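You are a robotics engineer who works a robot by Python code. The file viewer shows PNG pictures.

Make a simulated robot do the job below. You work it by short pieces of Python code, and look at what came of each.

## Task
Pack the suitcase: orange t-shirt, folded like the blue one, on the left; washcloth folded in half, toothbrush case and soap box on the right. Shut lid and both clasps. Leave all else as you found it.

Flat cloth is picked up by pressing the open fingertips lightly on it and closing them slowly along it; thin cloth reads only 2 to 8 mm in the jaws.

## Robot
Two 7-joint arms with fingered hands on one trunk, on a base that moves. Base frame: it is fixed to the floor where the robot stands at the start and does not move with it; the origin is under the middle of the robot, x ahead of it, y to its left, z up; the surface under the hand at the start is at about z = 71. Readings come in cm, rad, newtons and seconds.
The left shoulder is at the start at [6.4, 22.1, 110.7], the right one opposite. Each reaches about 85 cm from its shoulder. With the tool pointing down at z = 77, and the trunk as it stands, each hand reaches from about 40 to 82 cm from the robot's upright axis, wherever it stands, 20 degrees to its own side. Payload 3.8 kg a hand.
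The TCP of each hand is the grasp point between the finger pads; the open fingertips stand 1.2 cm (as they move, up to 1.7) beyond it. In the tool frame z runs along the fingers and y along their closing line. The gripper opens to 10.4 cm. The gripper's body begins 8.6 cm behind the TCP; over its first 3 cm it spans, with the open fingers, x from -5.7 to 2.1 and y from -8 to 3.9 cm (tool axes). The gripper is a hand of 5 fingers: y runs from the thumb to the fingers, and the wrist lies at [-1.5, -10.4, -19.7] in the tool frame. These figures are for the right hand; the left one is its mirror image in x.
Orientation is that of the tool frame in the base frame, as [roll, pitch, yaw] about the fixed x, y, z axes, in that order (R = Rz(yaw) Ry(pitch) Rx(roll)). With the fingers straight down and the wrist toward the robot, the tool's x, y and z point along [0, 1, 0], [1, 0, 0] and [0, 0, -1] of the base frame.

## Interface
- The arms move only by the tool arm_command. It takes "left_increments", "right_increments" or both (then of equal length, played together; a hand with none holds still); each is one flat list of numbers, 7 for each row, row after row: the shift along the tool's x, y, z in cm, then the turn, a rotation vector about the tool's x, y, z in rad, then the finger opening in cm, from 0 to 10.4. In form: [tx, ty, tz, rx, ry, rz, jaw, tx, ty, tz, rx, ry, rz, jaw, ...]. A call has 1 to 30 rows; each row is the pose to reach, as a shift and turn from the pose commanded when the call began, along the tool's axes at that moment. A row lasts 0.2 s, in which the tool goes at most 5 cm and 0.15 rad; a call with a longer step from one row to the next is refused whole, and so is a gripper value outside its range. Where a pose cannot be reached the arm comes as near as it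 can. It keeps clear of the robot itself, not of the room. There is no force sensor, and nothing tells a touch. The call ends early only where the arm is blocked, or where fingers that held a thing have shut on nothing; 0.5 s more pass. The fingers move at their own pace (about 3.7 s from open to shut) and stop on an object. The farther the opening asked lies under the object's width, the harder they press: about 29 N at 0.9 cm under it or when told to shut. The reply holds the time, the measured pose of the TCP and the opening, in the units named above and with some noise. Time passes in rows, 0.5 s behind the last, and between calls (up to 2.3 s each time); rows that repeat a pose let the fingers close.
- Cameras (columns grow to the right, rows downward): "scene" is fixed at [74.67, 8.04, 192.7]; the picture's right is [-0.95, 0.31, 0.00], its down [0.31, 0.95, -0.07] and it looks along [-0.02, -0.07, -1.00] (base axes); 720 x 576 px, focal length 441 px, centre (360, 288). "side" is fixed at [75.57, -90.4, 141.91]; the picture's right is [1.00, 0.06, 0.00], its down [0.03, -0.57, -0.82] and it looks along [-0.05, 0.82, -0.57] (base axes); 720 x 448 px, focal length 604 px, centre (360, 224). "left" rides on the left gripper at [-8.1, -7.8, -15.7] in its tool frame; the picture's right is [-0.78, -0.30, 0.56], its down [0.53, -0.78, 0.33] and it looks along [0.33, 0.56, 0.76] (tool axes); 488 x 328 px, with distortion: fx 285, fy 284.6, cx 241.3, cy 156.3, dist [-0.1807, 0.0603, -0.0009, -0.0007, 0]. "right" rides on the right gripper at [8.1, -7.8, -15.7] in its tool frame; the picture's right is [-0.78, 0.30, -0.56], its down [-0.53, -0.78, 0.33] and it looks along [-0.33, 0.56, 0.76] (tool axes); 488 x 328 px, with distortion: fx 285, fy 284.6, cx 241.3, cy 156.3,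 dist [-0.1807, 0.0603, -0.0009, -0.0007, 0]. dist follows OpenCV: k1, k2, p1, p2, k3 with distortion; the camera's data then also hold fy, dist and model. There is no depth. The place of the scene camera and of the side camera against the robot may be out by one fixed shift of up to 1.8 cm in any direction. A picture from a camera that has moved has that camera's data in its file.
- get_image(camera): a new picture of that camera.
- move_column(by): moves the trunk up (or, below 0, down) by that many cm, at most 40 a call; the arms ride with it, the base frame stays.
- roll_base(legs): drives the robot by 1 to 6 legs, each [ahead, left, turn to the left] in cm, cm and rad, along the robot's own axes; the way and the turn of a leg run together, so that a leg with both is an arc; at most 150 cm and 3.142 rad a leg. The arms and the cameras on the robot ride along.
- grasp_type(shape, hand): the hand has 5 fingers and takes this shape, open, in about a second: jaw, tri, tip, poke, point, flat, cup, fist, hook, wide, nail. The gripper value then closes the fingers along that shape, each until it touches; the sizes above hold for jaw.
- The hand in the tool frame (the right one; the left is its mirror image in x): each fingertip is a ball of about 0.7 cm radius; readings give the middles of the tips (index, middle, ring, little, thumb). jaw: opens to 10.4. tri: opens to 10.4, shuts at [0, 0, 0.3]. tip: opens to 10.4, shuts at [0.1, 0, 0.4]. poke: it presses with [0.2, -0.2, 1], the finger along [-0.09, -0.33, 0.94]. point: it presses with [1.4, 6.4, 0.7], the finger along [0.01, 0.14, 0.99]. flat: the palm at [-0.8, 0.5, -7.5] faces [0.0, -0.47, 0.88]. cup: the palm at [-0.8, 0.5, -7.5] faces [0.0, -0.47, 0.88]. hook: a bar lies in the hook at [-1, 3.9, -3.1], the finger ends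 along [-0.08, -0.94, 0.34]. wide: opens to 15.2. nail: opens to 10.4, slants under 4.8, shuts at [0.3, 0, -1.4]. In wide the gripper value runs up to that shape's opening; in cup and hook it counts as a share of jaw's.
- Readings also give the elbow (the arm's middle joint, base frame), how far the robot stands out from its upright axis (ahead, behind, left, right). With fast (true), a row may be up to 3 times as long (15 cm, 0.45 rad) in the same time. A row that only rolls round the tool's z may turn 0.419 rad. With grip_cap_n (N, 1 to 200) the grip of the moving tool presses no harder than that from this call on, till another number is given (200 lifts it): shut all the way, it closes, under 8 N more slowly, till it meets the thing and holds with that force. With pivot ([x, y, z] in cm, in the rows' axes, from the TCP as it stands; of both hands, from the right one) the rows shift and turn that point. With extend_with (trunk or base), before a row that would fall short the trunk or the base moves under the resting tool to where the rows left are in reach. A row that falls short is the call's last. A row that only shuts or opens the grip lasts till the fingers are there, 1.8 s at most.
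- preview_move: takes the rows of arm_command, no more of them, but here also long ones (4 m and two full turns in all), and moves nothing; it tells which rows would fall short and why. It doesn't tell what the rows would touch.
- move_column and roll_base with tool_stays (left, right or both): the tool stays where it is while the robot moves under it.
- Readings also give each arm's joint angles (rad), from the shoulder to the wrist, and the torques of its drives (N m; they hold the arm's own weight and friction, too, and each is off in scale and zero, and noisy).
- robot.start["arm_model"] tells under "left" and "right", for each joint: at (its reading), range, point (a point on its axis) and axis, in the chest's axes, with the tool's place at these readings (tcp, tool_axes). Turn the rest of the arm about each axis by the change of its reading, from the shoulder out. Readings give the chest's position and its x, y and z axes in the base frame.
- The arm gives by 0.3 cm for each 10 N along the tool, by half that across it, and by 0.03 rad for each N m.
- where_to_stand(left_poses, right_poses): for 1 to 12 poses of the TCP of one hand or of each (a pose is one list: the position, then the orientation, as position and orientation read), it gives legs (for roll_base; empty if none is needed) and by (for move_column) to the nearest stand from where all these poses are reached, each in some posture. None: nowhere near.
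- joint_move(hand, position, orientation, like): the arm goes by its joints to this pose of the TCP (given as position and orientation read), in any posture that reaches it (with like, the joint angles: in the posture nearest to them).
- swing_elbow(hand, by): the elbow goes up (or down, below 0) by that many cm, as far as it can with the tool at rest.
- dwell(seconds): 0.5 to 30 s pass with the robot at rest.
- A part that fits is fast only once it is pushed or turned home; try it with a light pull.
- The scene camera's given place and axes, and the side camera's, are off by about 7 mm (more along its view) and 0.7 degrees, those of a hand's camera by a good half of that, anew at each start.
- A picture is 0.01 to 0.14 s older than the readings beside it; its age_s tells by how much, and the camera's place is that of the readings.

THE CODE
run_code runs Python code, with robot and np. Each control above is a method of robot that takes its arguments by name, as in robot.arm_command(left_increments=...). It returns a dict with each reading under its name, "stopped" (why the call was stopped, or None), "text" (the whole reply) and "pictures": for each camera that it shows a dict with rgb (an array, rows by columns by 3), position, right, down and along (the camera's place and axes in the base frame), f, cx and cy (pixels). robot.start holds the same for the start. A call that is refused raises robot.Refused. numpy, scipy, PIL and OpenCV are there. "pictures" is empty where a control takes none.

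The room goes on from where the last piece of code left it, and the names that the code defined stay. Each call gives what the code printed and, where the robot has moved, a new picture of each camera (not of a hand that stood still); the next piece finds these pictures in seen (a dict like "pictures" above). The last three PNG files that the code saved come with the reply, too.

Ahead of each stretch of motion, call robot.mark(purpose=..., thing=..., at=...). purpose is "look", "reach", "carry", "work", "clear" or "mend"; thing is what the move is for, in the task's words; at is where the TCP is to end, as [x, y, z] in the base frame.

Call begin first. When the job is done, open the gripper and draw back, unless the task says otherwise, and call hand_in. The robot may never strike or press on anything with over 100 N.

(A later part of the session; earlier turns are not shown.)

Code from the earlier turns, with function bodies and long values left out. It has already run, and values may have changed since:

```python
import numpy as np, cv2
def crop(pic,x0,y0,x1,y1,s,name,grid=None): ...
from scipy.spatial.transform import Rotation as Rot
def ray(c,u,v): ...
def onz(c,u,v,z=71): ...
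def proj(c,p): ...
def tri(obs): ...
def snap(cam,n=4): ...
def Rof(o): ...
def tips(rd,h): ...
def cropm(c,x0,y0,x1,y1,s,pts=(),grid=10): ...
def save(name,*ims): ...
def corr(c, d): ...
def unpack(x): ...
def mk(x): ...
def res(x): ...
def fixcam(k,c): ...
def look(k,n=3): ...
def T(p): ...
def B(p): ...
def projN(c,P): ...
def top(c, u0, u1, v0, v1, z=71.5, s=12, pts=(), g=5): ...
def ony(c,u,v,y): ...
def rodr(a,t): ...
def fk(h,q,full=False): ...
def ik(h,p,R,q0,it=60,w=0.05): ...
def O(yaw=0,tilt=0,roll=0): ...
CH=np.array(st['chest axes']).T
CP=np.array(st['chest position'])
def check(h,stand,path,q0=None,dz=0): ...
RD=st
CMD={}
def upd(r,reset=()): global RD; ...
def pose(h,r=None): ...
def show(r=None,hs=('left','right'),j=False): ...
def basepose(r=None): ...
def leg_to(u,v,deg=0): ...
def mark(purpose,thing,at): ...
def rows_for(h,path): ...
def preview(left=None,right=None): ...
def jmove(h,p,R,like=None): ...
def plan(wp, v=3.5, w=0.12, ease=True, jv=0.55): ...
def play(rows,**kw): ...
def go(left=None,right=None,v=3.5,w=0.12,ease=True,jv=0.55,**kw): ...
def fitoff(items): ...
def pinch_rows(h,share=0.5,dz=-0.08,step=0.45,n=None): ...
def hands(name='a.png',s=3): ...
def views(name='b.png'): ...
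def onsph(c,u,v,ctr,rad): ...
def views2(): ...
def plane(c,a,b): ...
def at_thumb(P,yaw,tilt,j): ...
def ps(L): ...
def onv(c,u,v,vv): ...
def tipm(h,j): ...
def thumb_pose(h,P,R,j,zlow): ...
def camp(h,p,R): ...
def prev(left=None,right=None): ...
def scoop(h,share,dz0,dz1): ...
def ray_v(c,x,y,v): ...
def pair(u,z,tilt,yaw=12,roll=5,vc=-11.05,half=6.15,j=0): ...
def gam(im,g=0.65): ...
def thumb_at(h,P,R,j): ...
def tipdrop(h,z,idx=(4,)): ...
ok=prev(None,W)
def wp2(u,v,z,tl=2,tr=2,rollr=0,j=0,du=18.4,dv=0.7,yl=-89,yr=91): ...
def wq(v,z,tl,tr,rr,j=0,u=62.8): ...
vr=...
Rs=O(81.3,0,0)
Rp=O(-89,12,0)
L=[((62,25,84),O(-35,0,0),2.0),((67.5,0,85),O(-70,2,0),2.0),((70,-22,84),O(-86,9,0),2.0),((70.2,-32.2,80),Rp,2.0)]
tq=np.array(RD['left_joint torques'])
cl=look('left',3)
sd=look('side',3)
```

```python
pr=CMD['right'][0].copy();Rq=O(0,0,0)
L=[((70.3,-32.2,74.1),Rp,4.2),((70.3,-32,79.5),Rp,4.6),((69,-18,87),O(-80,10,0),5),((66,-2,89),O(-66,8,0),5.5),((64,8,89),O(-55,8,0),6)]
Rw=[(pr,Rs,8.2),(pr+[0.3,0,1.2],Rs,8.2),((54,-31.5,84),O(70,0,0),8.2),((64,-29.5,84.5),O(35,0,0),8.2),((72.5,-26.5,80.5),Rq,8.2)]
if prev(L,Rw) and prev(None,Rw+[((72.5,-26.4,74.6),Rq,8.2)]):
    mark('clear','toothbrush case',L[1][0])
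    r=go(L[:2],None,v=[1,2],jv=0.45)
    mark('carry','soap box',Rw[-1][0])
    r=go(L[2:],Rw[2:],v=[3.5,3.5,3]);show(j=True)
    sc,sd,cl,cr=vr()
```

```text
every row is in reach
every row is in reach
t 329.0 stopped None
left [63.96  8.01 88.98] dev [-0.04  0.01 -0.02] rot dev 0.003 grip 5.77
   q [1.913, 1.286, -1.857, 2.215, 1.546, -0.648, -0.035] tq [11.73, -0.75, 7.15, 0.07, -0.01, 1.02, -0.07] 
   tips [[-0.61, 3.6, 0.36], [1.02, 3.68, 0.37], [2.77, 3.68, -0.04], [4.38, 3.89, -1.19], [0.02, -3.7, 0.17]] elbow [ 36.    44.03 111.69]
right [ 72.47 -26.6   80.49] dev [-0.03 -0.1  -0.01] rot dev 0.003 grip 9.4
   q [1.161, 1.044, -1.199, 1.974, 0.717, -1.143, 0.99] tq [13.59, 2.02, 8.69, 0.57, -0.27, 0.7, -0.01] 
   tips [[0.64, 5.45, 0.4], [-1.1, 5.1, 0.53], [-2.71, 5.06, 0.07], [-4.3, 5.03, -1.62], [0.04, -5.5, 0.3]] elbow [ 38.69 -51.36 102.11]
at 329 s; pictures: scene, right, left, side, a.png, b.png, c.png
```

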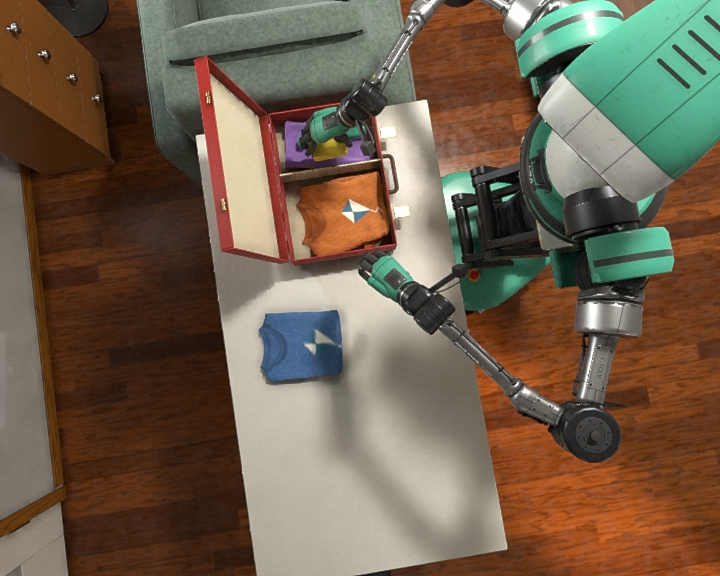

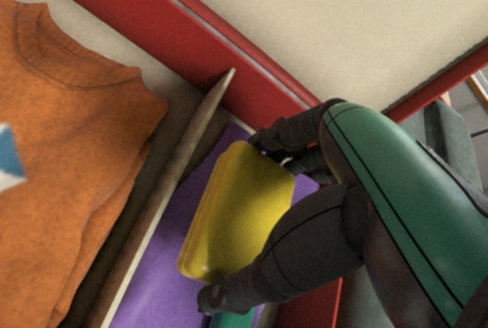

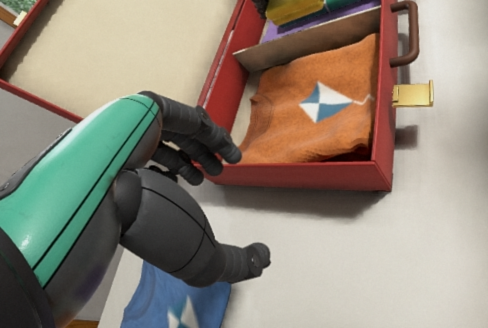

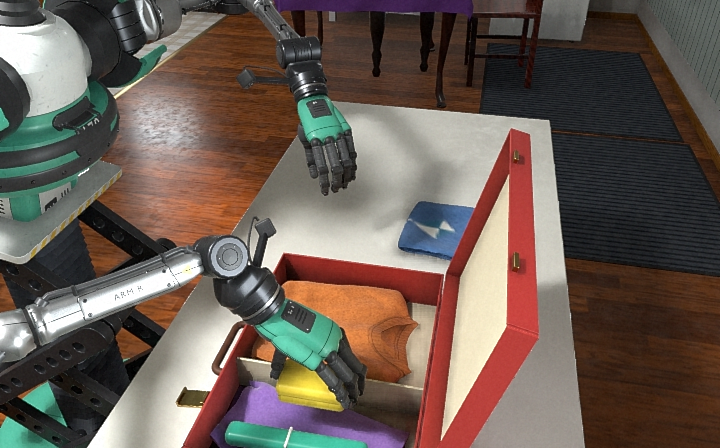

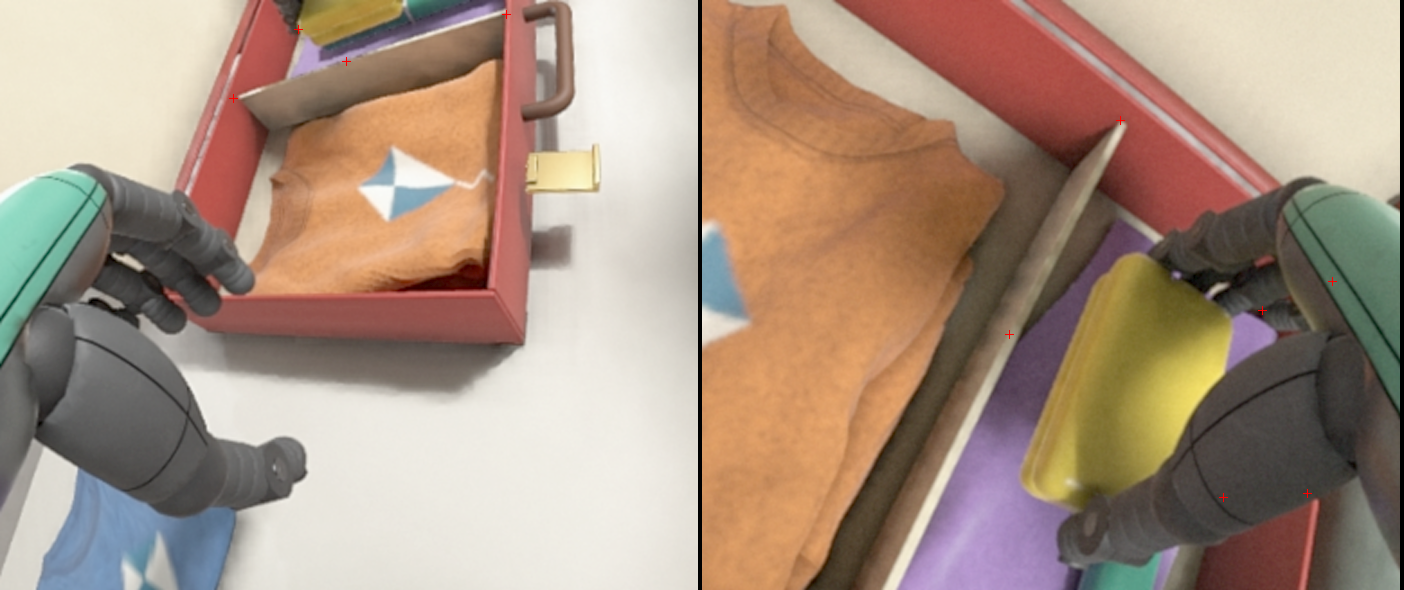

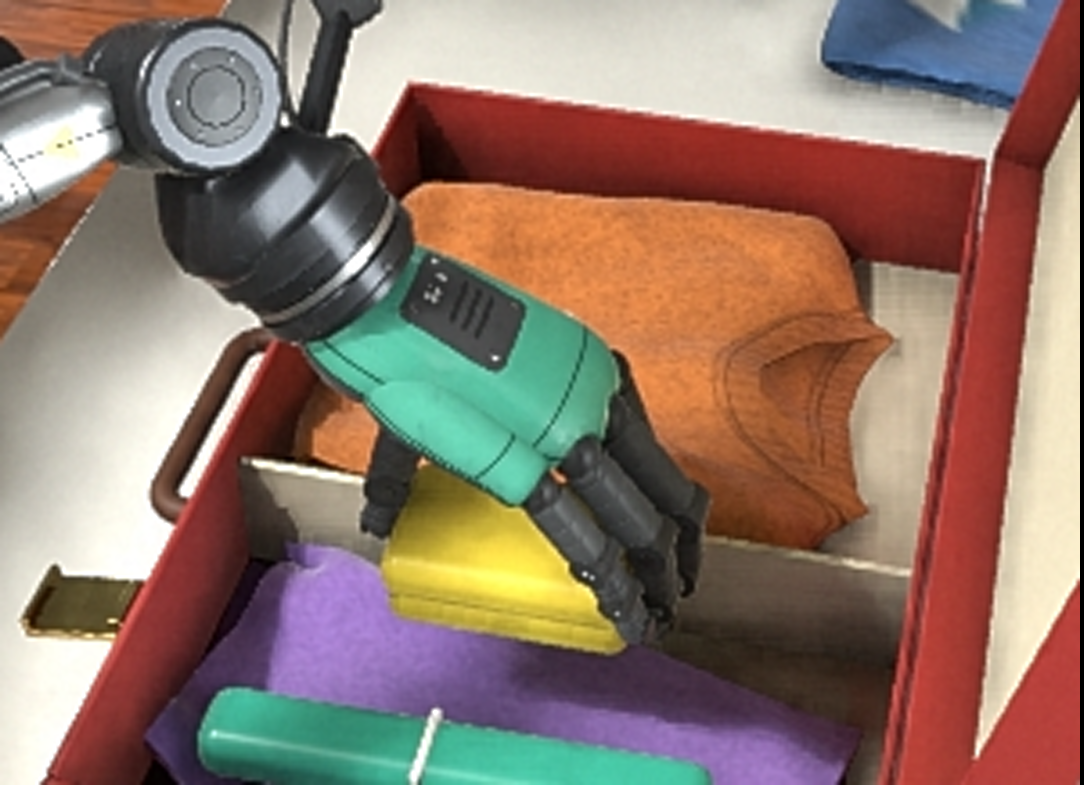

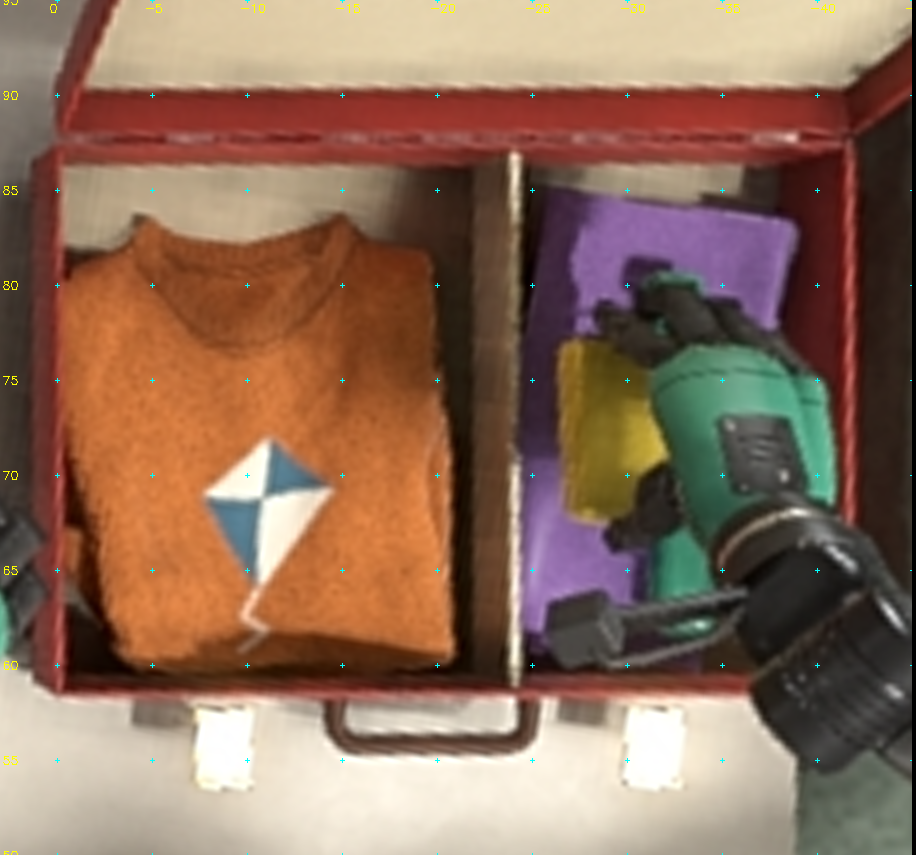

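```python
tq=np.array(RD['right_joint torques'])
mark('carry','soap box',(72.3,-26.5,74.65))
r=go(None,[((72.3,-26.5,76.0),Rq,8.2),((72.3,-26.5,74.65),Rq,8.2)],v=[1.7,0.55]);show(j=True,hs=('right',));print(np.array(RD['right_joint torques'])-tq)
cr=look('right',3);sd=look('side',3)
save('a.png',gam(cropm(cr,80,60,380,328,3.2,grid=0)));save('b.png',cropm(sd,190,330,430,448,4.5,grid=0))
```

```text
t 330.6 stopped None
right [ 72.33 -26.54  74.83] dev [ 0.03 -0.04  0.18] rot dev 0.005 grip 9.36
   q [1.089, 1.009, -1.265, 1.897, 0.602, -1.035, 1.044] tq [10.82, 3.82, 6.71, -0.04, -0.22, 0.32, -0.07] 
   tips [[0.58, 5.65, 0.42], [-1.1, 5.1, 0.53], [-2.76, 5.09, 0.06], [-4.3, 5.03, -1.62], [0.05, -5.56, 0.27]] elbow [ 38.59 -50.66 100.4 ]
[-2.77  1.8  -1.98 -0.61  0.05 -0.38 -0.06]
at 331 s; pictures: scene, right, side, a.png, b.png
```

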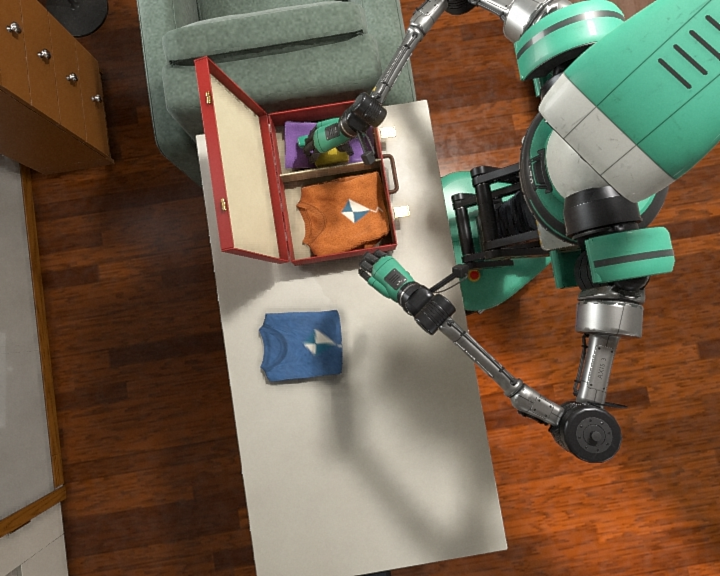

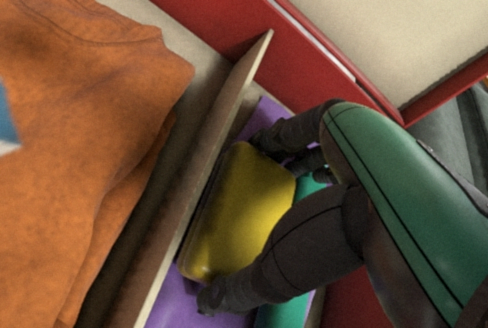

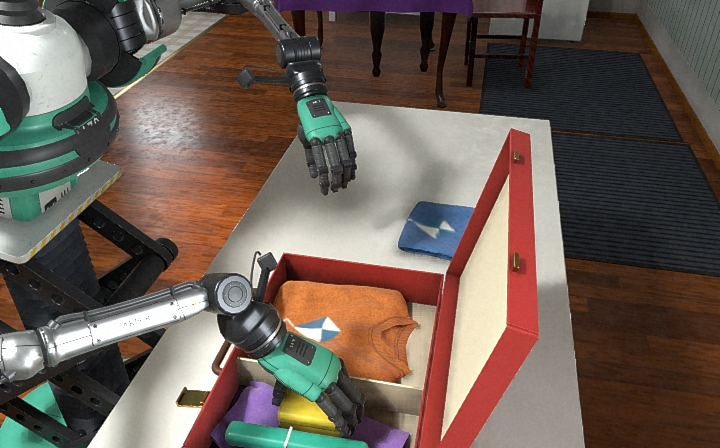

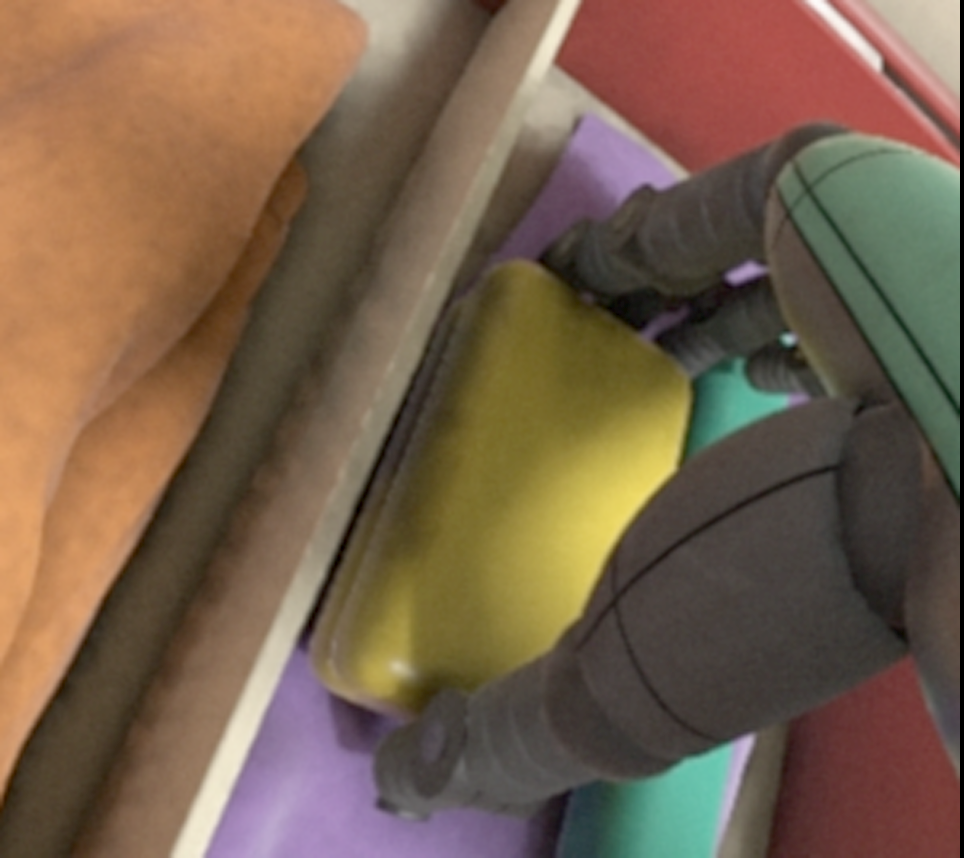

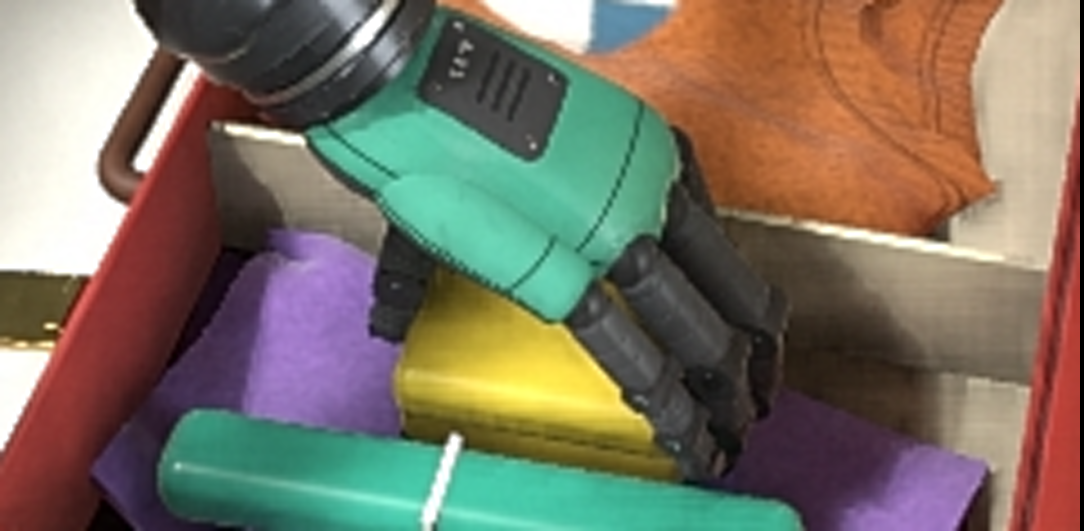

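```python
sc=look('scene',8);sd=look('side',8)
save('a.png',cropm(sc,185,45,295,135,7,grid=10),cropm(sc,205,185,305,275,7,grid=10))
save('b.png',cropm(sd,495,115,545,175,10,grid=10),cropm(sd,490,245,550,305,10,grid=10))
save('c.png',cropm(sd,490,310,550,370,10,grid=10),cropm(sd,425,255,485,315,10,grid=10))
```

```text
at 331 s; pictures: a.png, b.png, c.png
```

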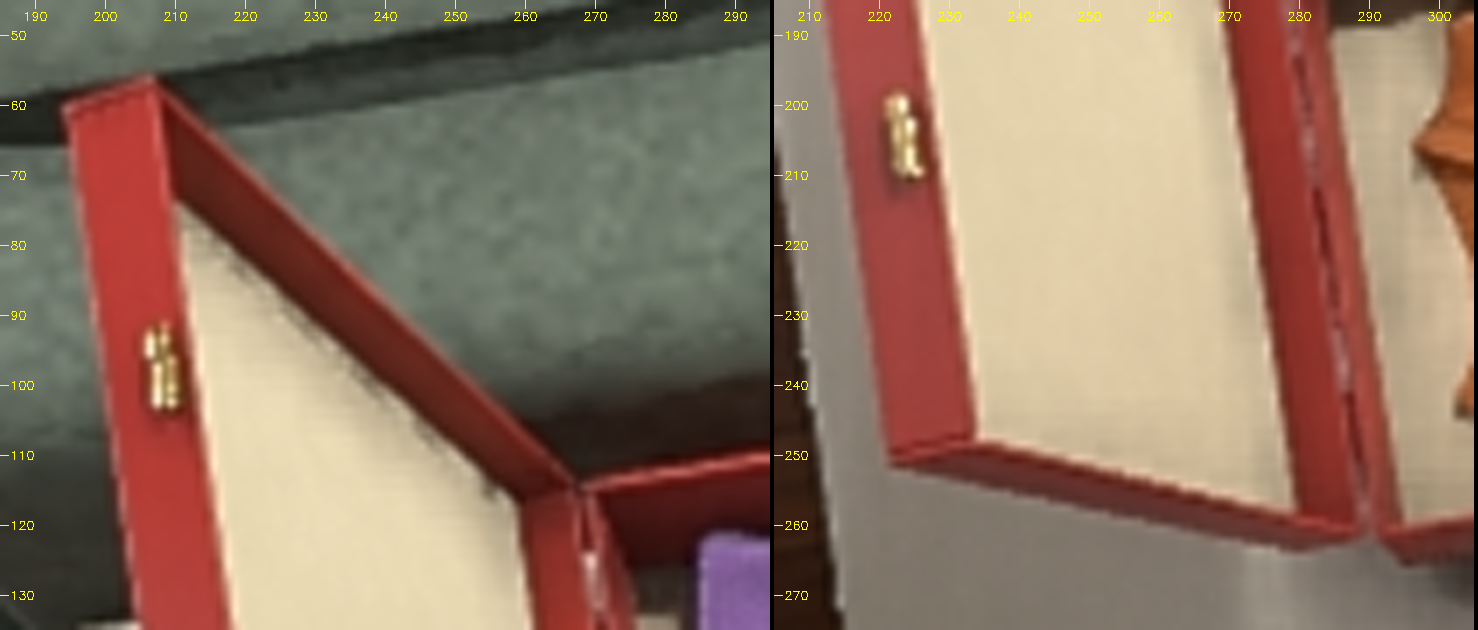

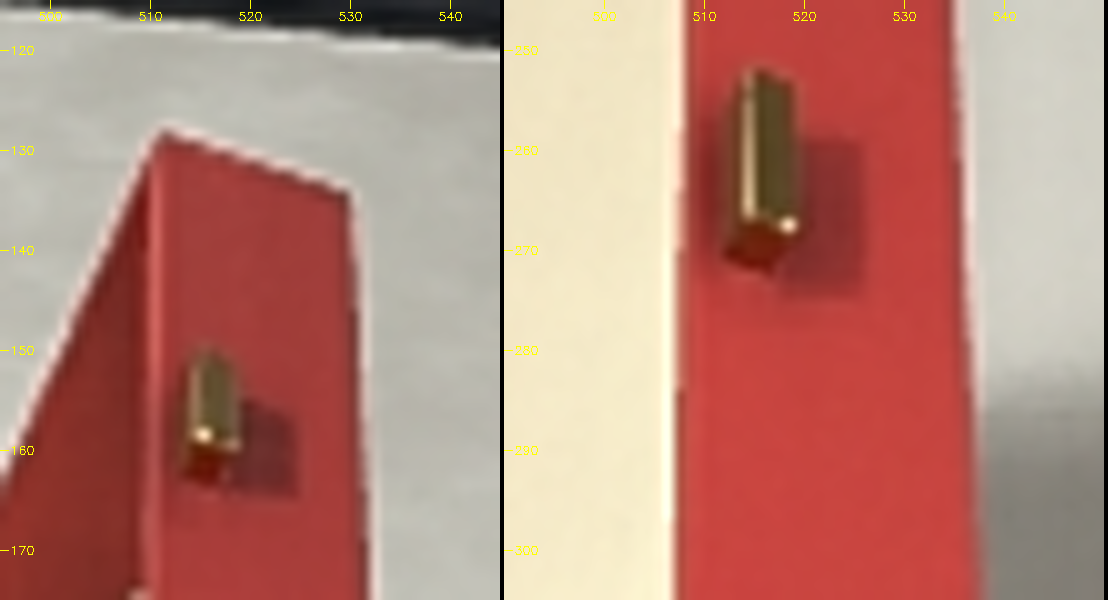

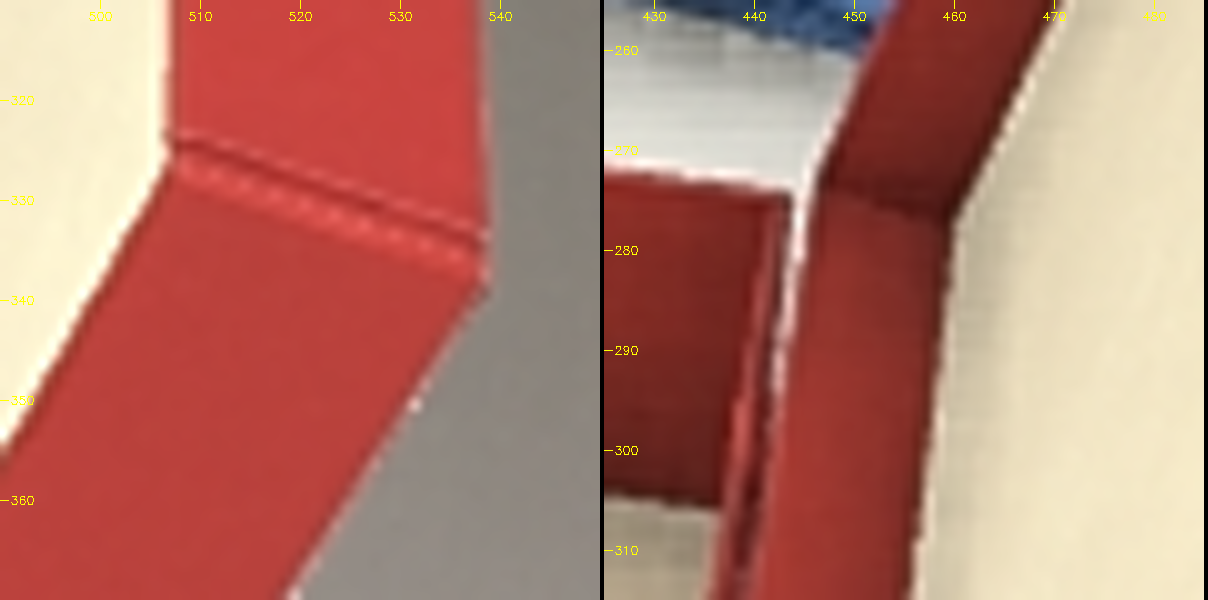

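```python
G={}
for k,a,b in (('rimR',(207,55.8),(507,326.5)),('outR',(193.7,59.8),(538.7,337)),('rimL',(233.7,248.5),(510.8,128)),('outL',(221.3,251),(530,134.3)),('keepR',(208,97.5),(516.6,260)),('keepL',(223.5,204.5),(516.3,154.5)),('hingeL',(289.7,261.3),(444.7,274.3))):
    p,e=tri([(sc,*a),(sd,*b)]);G[k]=T(p);print(k,T(p).round(2),e)
d=G['rimL']-G['hingeL'];print(np.hypot(d[0],d[2]),np.degrees(np.arctan2(d[2],-d[0])),np.linalg.norm(G['outR']-G['rimR']))
Rw=[((72.3,-26.5,74.85),Rq,10.4),((72.2,-26.5,80.5),Rq,10.4),((75,-23,92),O(0,5,0),9),((80,-20,104),O(0,10,0),7.5)]
if prev(None,Rw):
    mark('clear','soap box',Rw[1][0])
    r=go(None,Rw[:1],v=1,jv=0.4)
    r=go(None,Rw[1:],v=[1.7,3.5,3.5]);show(j=True,hs=('right',))
    sc=look('scene',5);sd=look('side',4);cr=look('right',4)
    save('c.png',top(sc,50,95,-45,3,z=74,s=19));save('b.png',cropm(sd,170,230,470,448,3.6,grid=0))
    save('a.png',cropm(cr,0,0,488,328,2.2,grid=0,pts=[B(p) for p in G.values()]))
```

```text
rimR [ 93.71 -38.84 105.88] [0.04, 0.04]
outR [ 96.53 -38.83 105.26] [0.08, 0.08]
rimL [ 93.71   1.09 105.69] [0.02, 0.02]
outL [ 96.38   1.05 105.04] [0.0, 0.0]
keepR [ 94.48 -29.84 106.29] [0.03, 0.03]
keepL [ 94.38  -7.75 106.23] [0.0, 0.0]
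hingeL [86.93  0.81 78.73] [0.03, 0.03]
27.799671796398005 104.11797168317153 2.8933345123607355
every row is in reach
t 337.6 stopped None
right [ 79.95 -20.04 103.99] dev [-0.05 -0.04 -0.01] rot dev 0.007 grip 7.37
   q [1.587, 0.728, -1.045, 1.775, 0.867, -1.485, 0.871] tq [15.79, 0.0, 7.94, -0.58, -0.47, 0.92, 0.09] 
   tips [[0.63, 4.5, 0.38], [-1.1, 4.55, 0.42], [-2.67, 4.44, -0.01], [-4.17, 4.54, -1.39], [0.03, -4.5, 0.32]] elbow [ 47.4  -45.1  108.31]
at 338 s; pictures: scene, right, side, c.png, b.png, a.png
```

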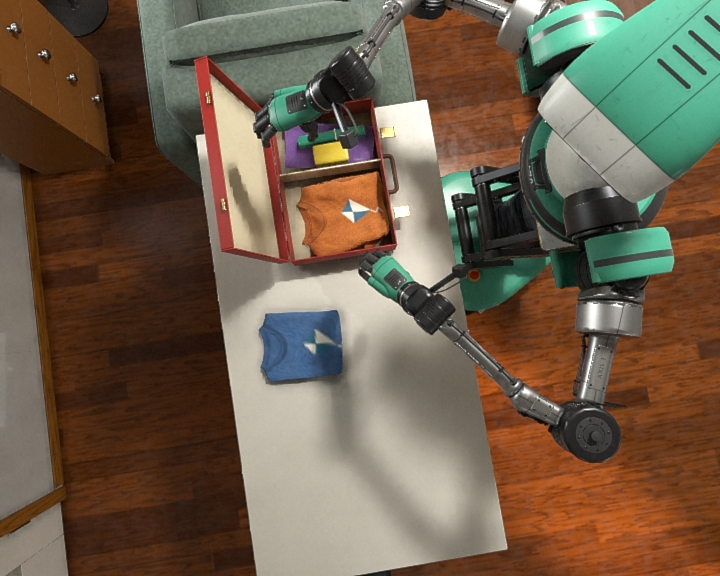

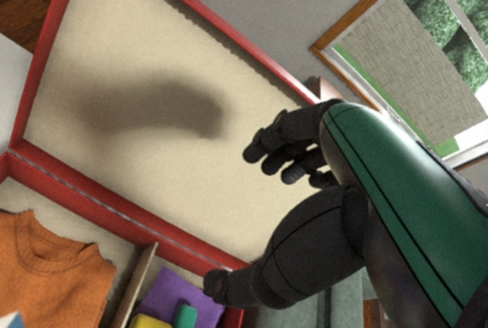

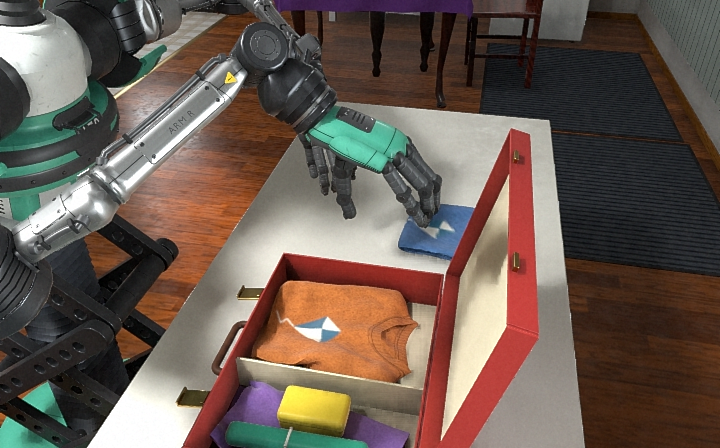

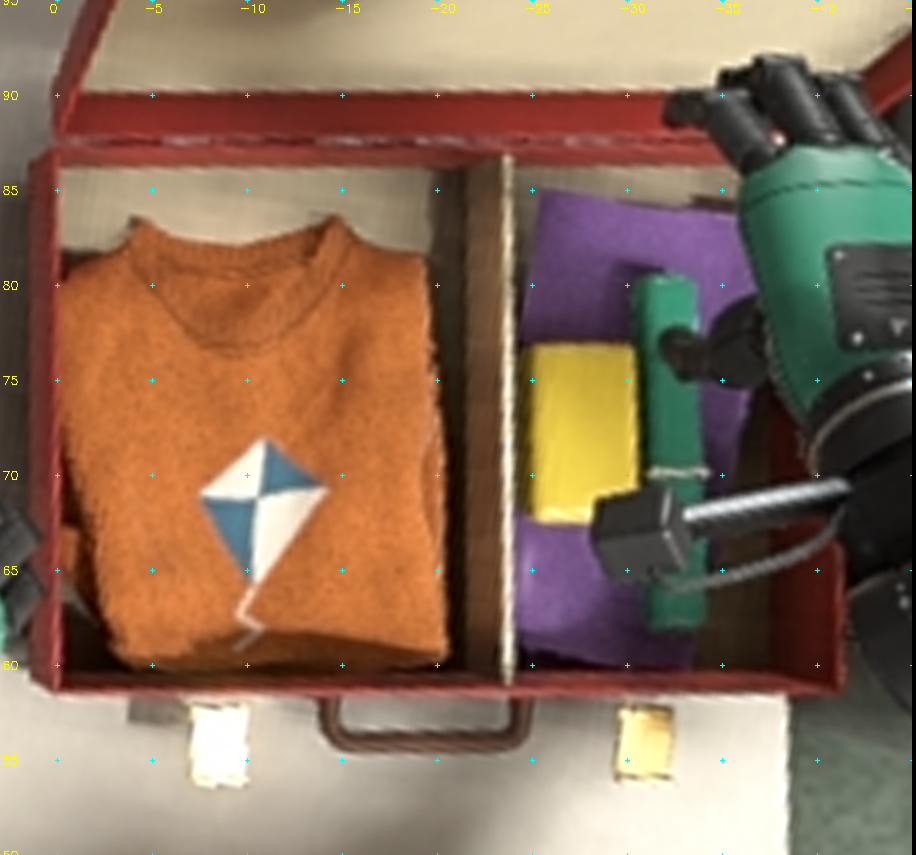

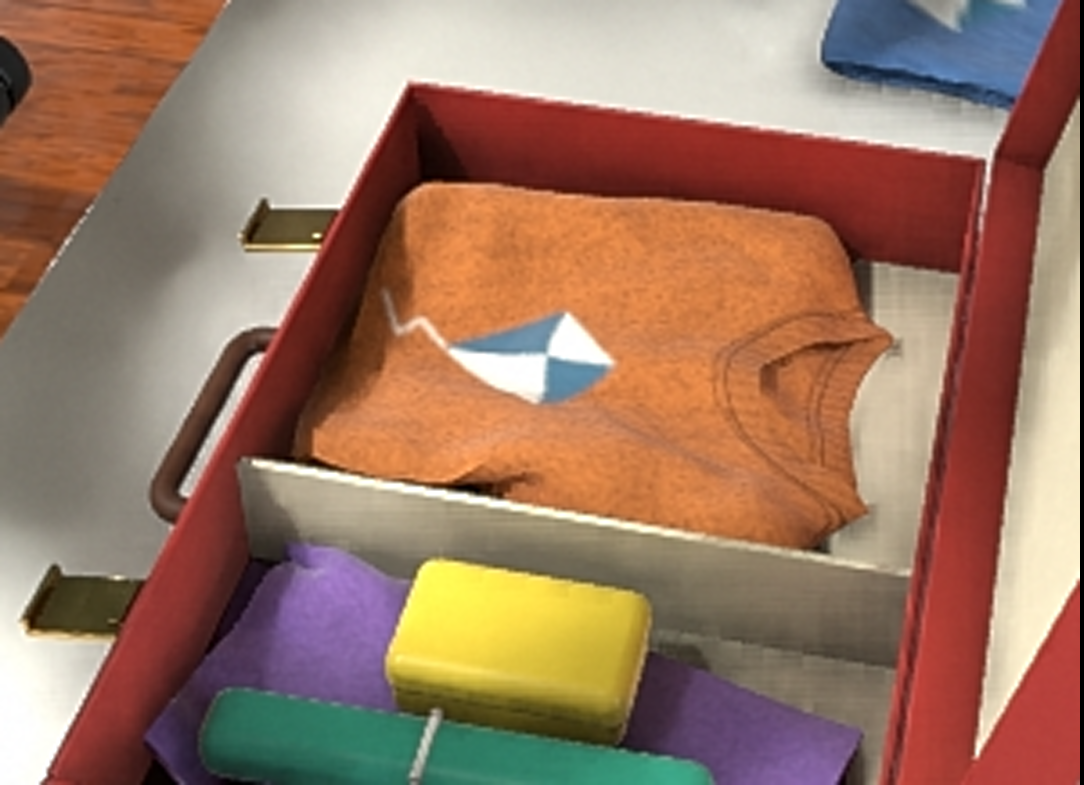

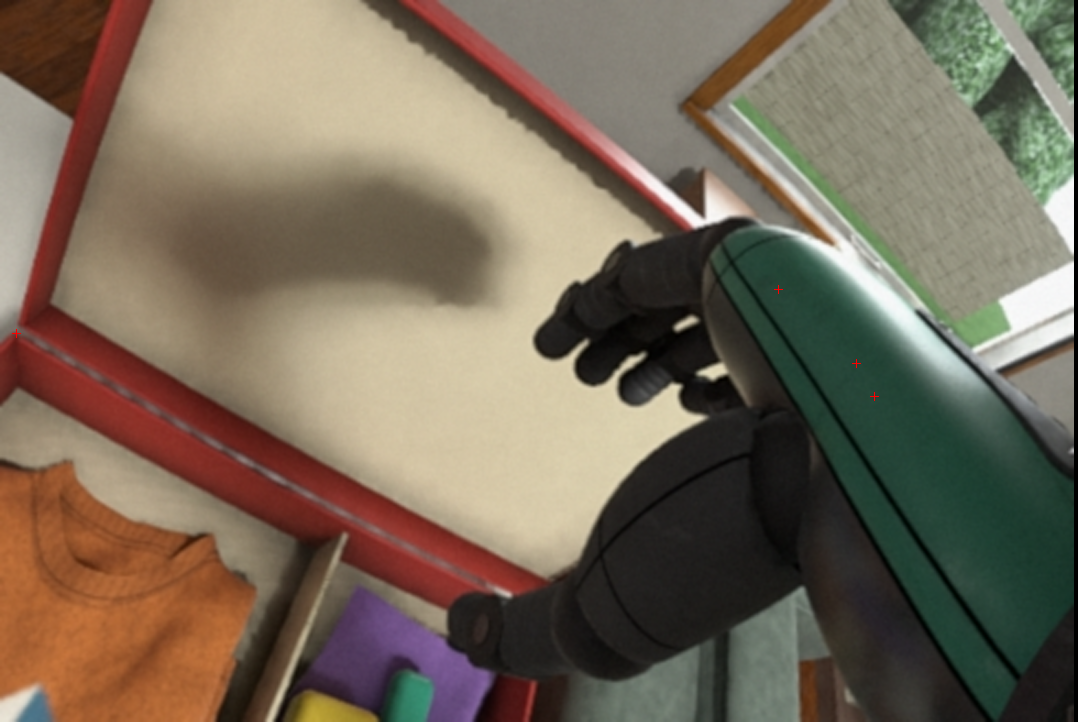

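```python
HU,HZ=87.0,78.5
def lidp(phi,rho,n,v):
    a=np.radians(phi);return np.array([HU-rho*np.cos(a)+n*np.sin(a),v,HZ+rho*np.sin(a)+n*np.cos(a)])
def lidR(phi,delta,yaw=0): return Rot.from_euler('y',phi,degrees=True).as_matrix()@O(yaw,90+delta,0)
def cage(phi,delta,yaw,v=-22.5,rho_t=26.8,nf=3.7):
    al=np.radians(28+delta);nt=-0.85/np.cos(al)+(27.95-rho_t)*np.tan(al)-0.25
    d=np.radians(delta);D=(nf-nt+0.14*np.sin(-d))/np.cos(d)
    return thumb_at('right',lidp(phi,rho_t,nt,v),lidR(phi,delta,yaw),D-1.4)
def fing_at(P,R,j): return (np.array(P,float)-R@np.array([0,(j+1.4)/2,0.42]),R,j)
R1=O(0,2,0)
appr=[((87,-21.5,109.5),O(0,12,0),6.5),fing_at((98.2,-22.5,108.6),O(0,8,0),6),fing_at(lidp(103.7,26.3,4.9,-22.5),R1,5.4),fing_at(lidp(103.7,26.3,3.9,-22.5),R1,3.6)]
arc=[fing_at(lidp(97,26.3,3.65,-22.5),O(0,1,0),3.2),fing_at(lidp(90,26.3,3.65,-22.5),O(0,1,0),3.0)]
for phi in (82,75,67,60,52,45,37,30,22,15,10,5.5):
    arc.append(cage(phi,np.interp(phi,[5,15,30,45,60,75,90],[-35,-30,-24,-18,-12,-6,0]),np.interp(phi,[5,60],[25,0])))
for p,R,j in appr+arc: print(p.round(1),round(j,2),'wrist',(p+R@np.array([-1.5,-10.4,-19.7])).round(0))
ok=prev(None,appr+arc)
if ok:
    mark('reach','lid',appr[-1][0])
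    r=go(None,appr[:3],v=[3,3,1.6]);show(j=True,hs=('right',))
    sd=look('side',3);cr=look('right',3)
    save('b.png',cropm(sd,440,130,580,290,6,grid=0,pts=list(tips(RD,'right'))))
    save('a.png',cropm(cr,60,0,400,328,2.8,grid=0,pts=[B(lidp(103.7,28.2,n,v)) for n in (0,2.85) for v in (-15,-20,-25)]))
```

```text
Traceback (most recent call last):
  File "code122", line 15, in <module>
    for p,R,j in appr+arc: print(p.round(1),round(j,2),'wrist',(p+R@np.array([-1.5,-10.4,-19.7])).round(0))
                                 ^^^^^^^
AttributeError: 'tuple' object has no attribute 'round'. Did you mean: 'count'?
at 338 s; pictures: none, as the robot has not moved
```

```python
appr[0]=(np.array(appr[0][0]),)+appr[0][1:]
for p,R,j in appr+arc: print(p.round(1),round(j,2),'wrist',(p+R@np.array([-1.5,-10.4,-19.7])).round(0))
ok=prev(None,appr+arc)
if ok:
    mark('reach','lid',appr[-1][0])
    r=go(None,appr[:3],v=[3,3,1.6]);show(j=True,hs=('right',))
    sd=look('side',3);cr=look('right',3)
    save('b.png',cropm(sd,440,130,580,290,6,grid=0,pts=list(tips(RD,'right'))))
    save('a.png',cropm(cr,60,0,400,328,2.8,grid=0,pts=[B(lidp(103.7,28.2,n,v)) for n in (0,2.85) for v in (-15,-20,-25)]))
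```

```text
[ 87.  -21.5 109.5] 6.5 wrist [ 73. -23. 127.]
[ 94.5 -22.5 108.5] 6 wrist [ 81. -24. 127.]
[ 94.6 -22.5 103.2] 5.4 wrist [ 83. -24. 123.]
[ 94.5 -22.5 103.5] 3.6 wrist [ 83. -24. 123.]
[ 91.5 -22.5 104.5] 3.2 wrist [ 81. -24. 124.]
[ 88.4 -22.5 105.2] 3.0 wrist [ 78. -24. 125.]
[ 84.8 -22.5 105.4] 2.97 wrist [ 73. -24. 124.]
[ 81.5 -22.5 104.8] 3.04 wrist [ 68. -24. 123.]
[ 78.  -22.5 103.7] 3.14 wrist [ 63. -24. 120.]
[ 75.  -22.5 102.3] 3.23 wrist [ 59. -24. 118.]
[ 71.9 -22.5 100.3] 3.36 wrist [ 55. -25. 114.]
[ 69.5 -22.4  98.2] 3.49 wrist [ 51. -27. 111.]
[ 67.  -22.4  95.4] 3.66 wrist [ 48. -28. 106.]
[ 65.2 -22.3  92.8] 3.83 wrist [ 46. -29. 102.]
[ 63.6 -22.2  89.5] 4.05 wrist [ 44. -30.  97.]
[ 62.6 -22.1  86.6] 4.27 wrist [ 43. -31.  93.]
[ 62.1 -22.   84.4] 4.49 wrist [ 43. -32.  90.]
[ 61.8 -21.9  82.4] 4.71 wrist [ 43. -32.  87.]
right hand would fall short: row 13, 14, 15, 16, 17, 18 (row 13: joint 4 at its end (1 is at the shoulder); short by 1.0 cm and 0.035 rad; another posture of the arm reaches the last pose; with extend_with the robot looks for a place from which the rows are in reach)
at 338 s; pictures: scene, side
```

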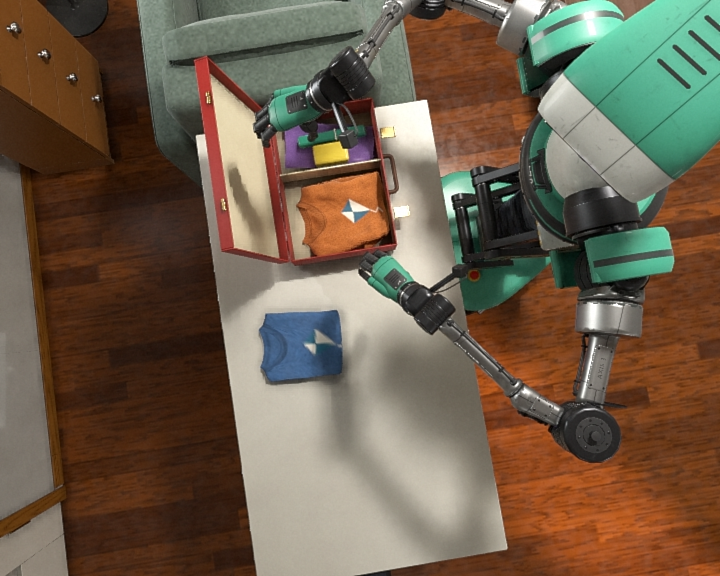

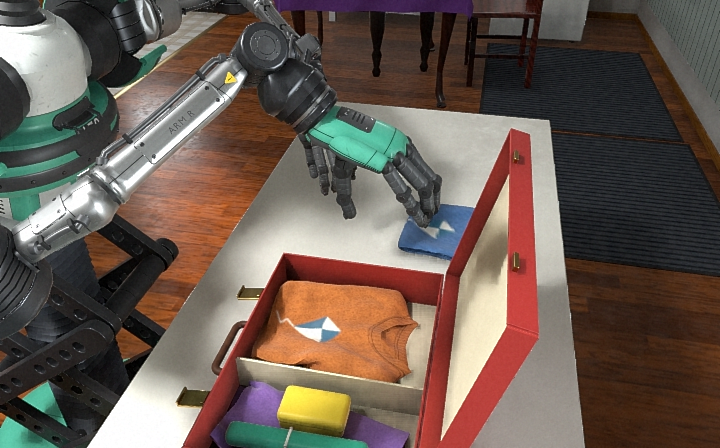

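```python
def cage(phi,delta,yaw,v=-22.5,rho_t=26.9,nf=3.7):
    al=np.radians(28+delta);nt=-0.85/np.cos(al)+(27.95-rho_t)/np.cos(np.radians(yaw))*np.tan(al)-0.25
    d=np.radians(delta);D=(nf-nt+0.14*np.sin(-d))/np.cos(d)
    return thumb_at('right',lidp(phi,rho_t,nt,v),lidR(phi,delta,yaw),D-1.4)
phis=(82,75,67,60,52,45,37,30,22,15,10,5.5)
for ymax in (40,48,56):
    arc=[fing_at(lidp(97,26.3,3.65,-22.5),O(0,1,0),3.2),fing_at(lidp(90,26.3,3.65,-22.5),O(0,1,0),3.0)]
    for phi in phis:
        arc.append(cage(phi,np.interp(phi,[5,15,30,45,60,75,90],[-36,-33,-28,-22,-14,-7,0]),np.interp(phi,[5,35,85],[ymax,ymax,0])))
    print(ymax);ok=prev(None,appr+arc)
    if ok and ymax>=48: break
check('right',(18.3,-5.1,-0.8),[(p,R) for p,R,j in appr+arc],np.array(RD['right_joint angles']))
```

```text
40
every row is in reach
48
every row is in reach
r [ 87.  -21.5 109.5] err 0.0 0.00 [ 1.76  0.59 -1.1   1.41  0.92 -1.39  0.7 ] elbow [ 50. -42. 112.]
r [ 94.48 -22.5  108.5 ] err 0.0 0.00 [ 1.85  0.32 -1.12  0.81  0.97 -1.25  0.43] elbow [ 53. -34. 115.]
r [ 94.58 -22.5  103.19] err 0.0 0.00 [ 1.81  0.27 -1.14  0.69  1.01 -1.25  0.37] elbow [ 53. -33. 113.]
r [ 94.5  -22.5  103.46] err 0.0 0.00 [ 1.81  0.27 -1.15  0.69  1.01 -1.25  0.37] elbow [ 53. -33. 113.]
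r [ 91.52 -22.5  104.54] err 0.0 0.00 [ 1.8   0.39 -1.17  0.93  1.04 -1.34  0.48] elbow [ 52. -36. 113.]
r [ 88.44 -22.5  105.18] err 0.0 0.00 [ 1.81  0.51 -1.2   1.15  1.07 -1.39  0.58] elbow [ 51. -39. 113.]
r [ 84.74 -22.51 105.48] err 0.0 0.00 [ 1.78  0.68 -1.21  1.45  1.1  -1.37  0.72] elbow [ 49. -44. 112.]
r [ 81.5  -22.5  104.88] err 0.0 0.00 [ 1.71  0.85 -1.17  1.69  1.13 -1.26  0.83] elbow [ 45. -48. 111.]
r [ 77.94 -22.45 103.72] err 0.0 0.00 [ 1.59  1.04 -1.11  1.91  1.16 -1.09  0.89] elbow [ 41. -51. 109.]
r [ 75.   -22.38 102.32] err 0.0 0.00 [ 1.46  1.2  -1.07  2.06  1.18 -0.88  0.89] elbow [ 37. -54. 108.]
r [ 71.89 -22.24 100.29] err 0.0 0.00 [ 1.32  1.36 -1.06  2.16  1.26 -0.6   0.8 ] elbow [ 32. -55. 108.]
r [ 69.42 -22.07  98.2 ] err 0.0 0.00 [ 1.21  1.47 -1.08  2.21  1.45 -0.34  0.53] elbow [ 29. -56. 109.]
r [ 66.89 -21.87  95.51] err 0.0 0.00 [ 0.91  1.54 -0.95  2.21  2.48 -0.17 -0.63] elbow [ 28. -56. 109.]
r [ 65.04 -21.72  92.87] err 0.0 0.00 [-0.12  1.39  0.02  2.22  2.48 -0.23 -0.87] elbow [ 25. -56. 105.]
r [ 63.36 -21.59  89.61] err 0.0 0.00 [-0.22  1.02  0.11  2.23  2.03 -0.41 -0.79] elbow [ 21. -52.  96.]
r [ 62.29 -21.46  86.59] err 0.0 0.00 [-0.25  0.71  0.14  2.21  1.88 -0.6  -0.96] elbow [ 18. -47.  90.]
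r [ 61.75 -21.38  84.38] err 0.0 0.00 [-0.25  0.51  0.17  2.17  1.82 -0.73 -1.12] elbow [ 16. -42.  87.]
r [ 61.43 -21.3   82.36] err 0.0 0.00 [-0.25  0.37  0.19  2.12  1.8  -0.84 -1.28] elbow [ 15. -38.  85.]
at 338 s; pictures: scene, side
```

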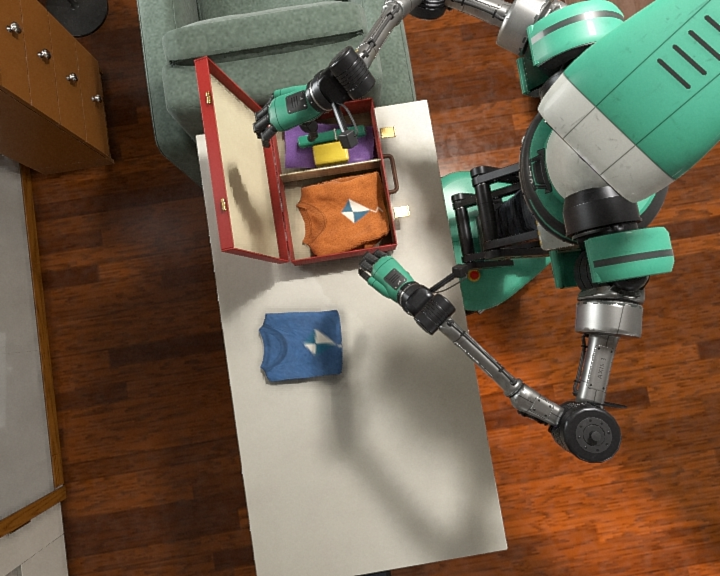

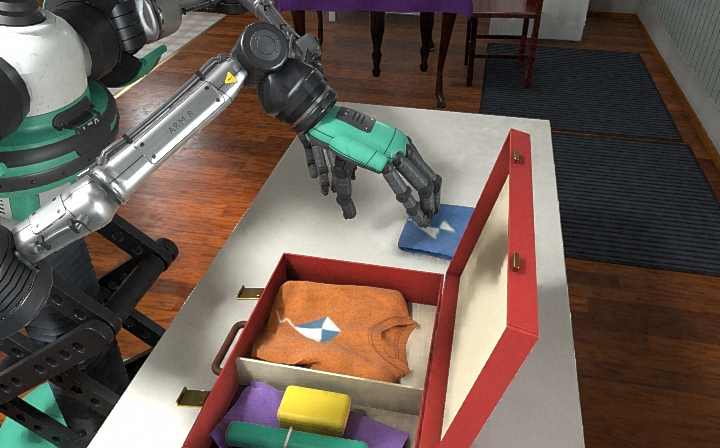

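```python
def mkarc(ymax,v=-22.5,dl=(-36,-33,-28,-22,-14,-7,0)):
    arc=[fing_at(lidp(97,26.3,3.65,v),O(0,1,0),3.2),fing_at(lidp(90,26.3,3.65,v),O(0,1,0),3.0)]
    for phi in phis:
        arc.append(cage(phi,np.interp(phi,[5,15,30,45,60,75,90],dl),np.interp(phi,[5,35,85],[ymax,ymax,0]),v=v))
    return arc
import io,contextlib
def trace(h,stand,path,q,dz=0):
    Rb=Rot.from_euler('z',stand[2],degrees=True).as_matrix();Q=[];E=[];P=[]
    for (p0,R0_),(p1,R1_) in zip(path[:-1],path[1:]):
        for s in (0.25,0.5,0.75,1):
            p=np.array(p0)*(1-s)+np.array(p1)*s;R=Rot.from_rotvec(Rot.from_matrix(R1_@R0_.T).as_rotvec()*s).as_matrix()@R0_
            pl=Rb.T@(p-[stand[0],stand[1],dz]);q,e,er=ik(h,CH.T@(pl-CP),CH.T@(Rb.T@R),q);Q.append(q);E.append(e)
    Q=np.array(Q);print('err %.2f'%max(E),'q4 %.2f..%.2f'%(Q[:,3].min(),Q[:,3].max()),'q6 %.2f..%.2f'%(Q[:,5].min(),Q[:,5].max()),'maxstep',np.abs(np.diff(Q,axis=0)).max(0).round(2),'end',Q[-1].round(2));return q
q=np.array(RD['right_joint angles'])
for st_,dz,y in (((18.3,-5.1,-0.8),0,48),((18.3,-5.1,-0.8),12,0),((18.3,-5.1,-0.8),12,15),((18.3,-5.1,-0.8),12,30),((18.3,-5.1,-0.8),0,70),((14,-5.1,-0.8),8,0),((14,-5.1,-0.8),8,15)):
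    print(st_,dz,y,end=' ');trace('right',st_,[(CMD['right'][0],CMD['right'][1])]+[(p,R) for p,R,j in appr+mkarc(y)],q,dz)
```

```text
(18.3, -5.1, -0.8) 0 48 err 0.00 q4 0.69..2.23 q6 -1.44..-0.17 maxstep [0.37 0.18 0.39 0.19 0.37 0.13 0.41] end [-0.23  0.26  0.24  2.12  1.72 -0.93 -1.25]
(18.3, -5.1, -0.8) 12 0 err 0.00 q4 0.83..2.38 q6 -1.28..-0.89 maxstep [0.07 0.08 0.03 0.16 0.08 0.03 0.08] end [-0.08  0.79 -0.77  2.   -1.41 -0.9   1.94]
(18.3, -5.1, -0.8) 12 15 err 0.00 q4 0.83..2.35 q6 -1.28..-0.49 maxstep [0.07 0.08 0.07 0.16 0.1  0.05 0.08] end [-0.06  0.94 -0.75  1.98 -1.59 -0.67  2.24]
(18.3, -5.1, -0.8) 12 30 err 0.00 q4 0.83..2.25 q6 -1.28..0.33 maxstep [0.12 0.08 0.09 0.16 0.12 0.05 0.08] end [-0.34  0.52 -0.14  1.9  -0.49  0.33  0.87]
(18.3, -5.1, -0.8) 0 70 err 0.00 q4 0.69..2.03 q6 -1.44..-0.46 maxstep [0.19 0.16 0.21 0.19 0.14 0.14 0.16] end [ 0.02  0.37  0.19  1.85  1.91 -1.31 -1.32]
(14, -5.1, -0.8) 8 0 err 1.74 q4 0.20..2.33 q6 -1.28..-0.82 maxstep [0.07 0.17 0.1  0.35 0.08 0.08 0.17] end [-0.01  0.77 -0.68  2.05 -1.22 -0.82  1.76]
(14, -5.1, -0.8) 8 15 err 1.74 q4 0.20..2.29 q6 -1.28..0.03 maxstep [0.08 0.17 0.1  0.35 0.09 0.15 0.17] end [-0.3   0.32 -0.12  2.03 -1.34  0.03  1.58]
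at 338 s; pictures: none, as the robot has not moved
```

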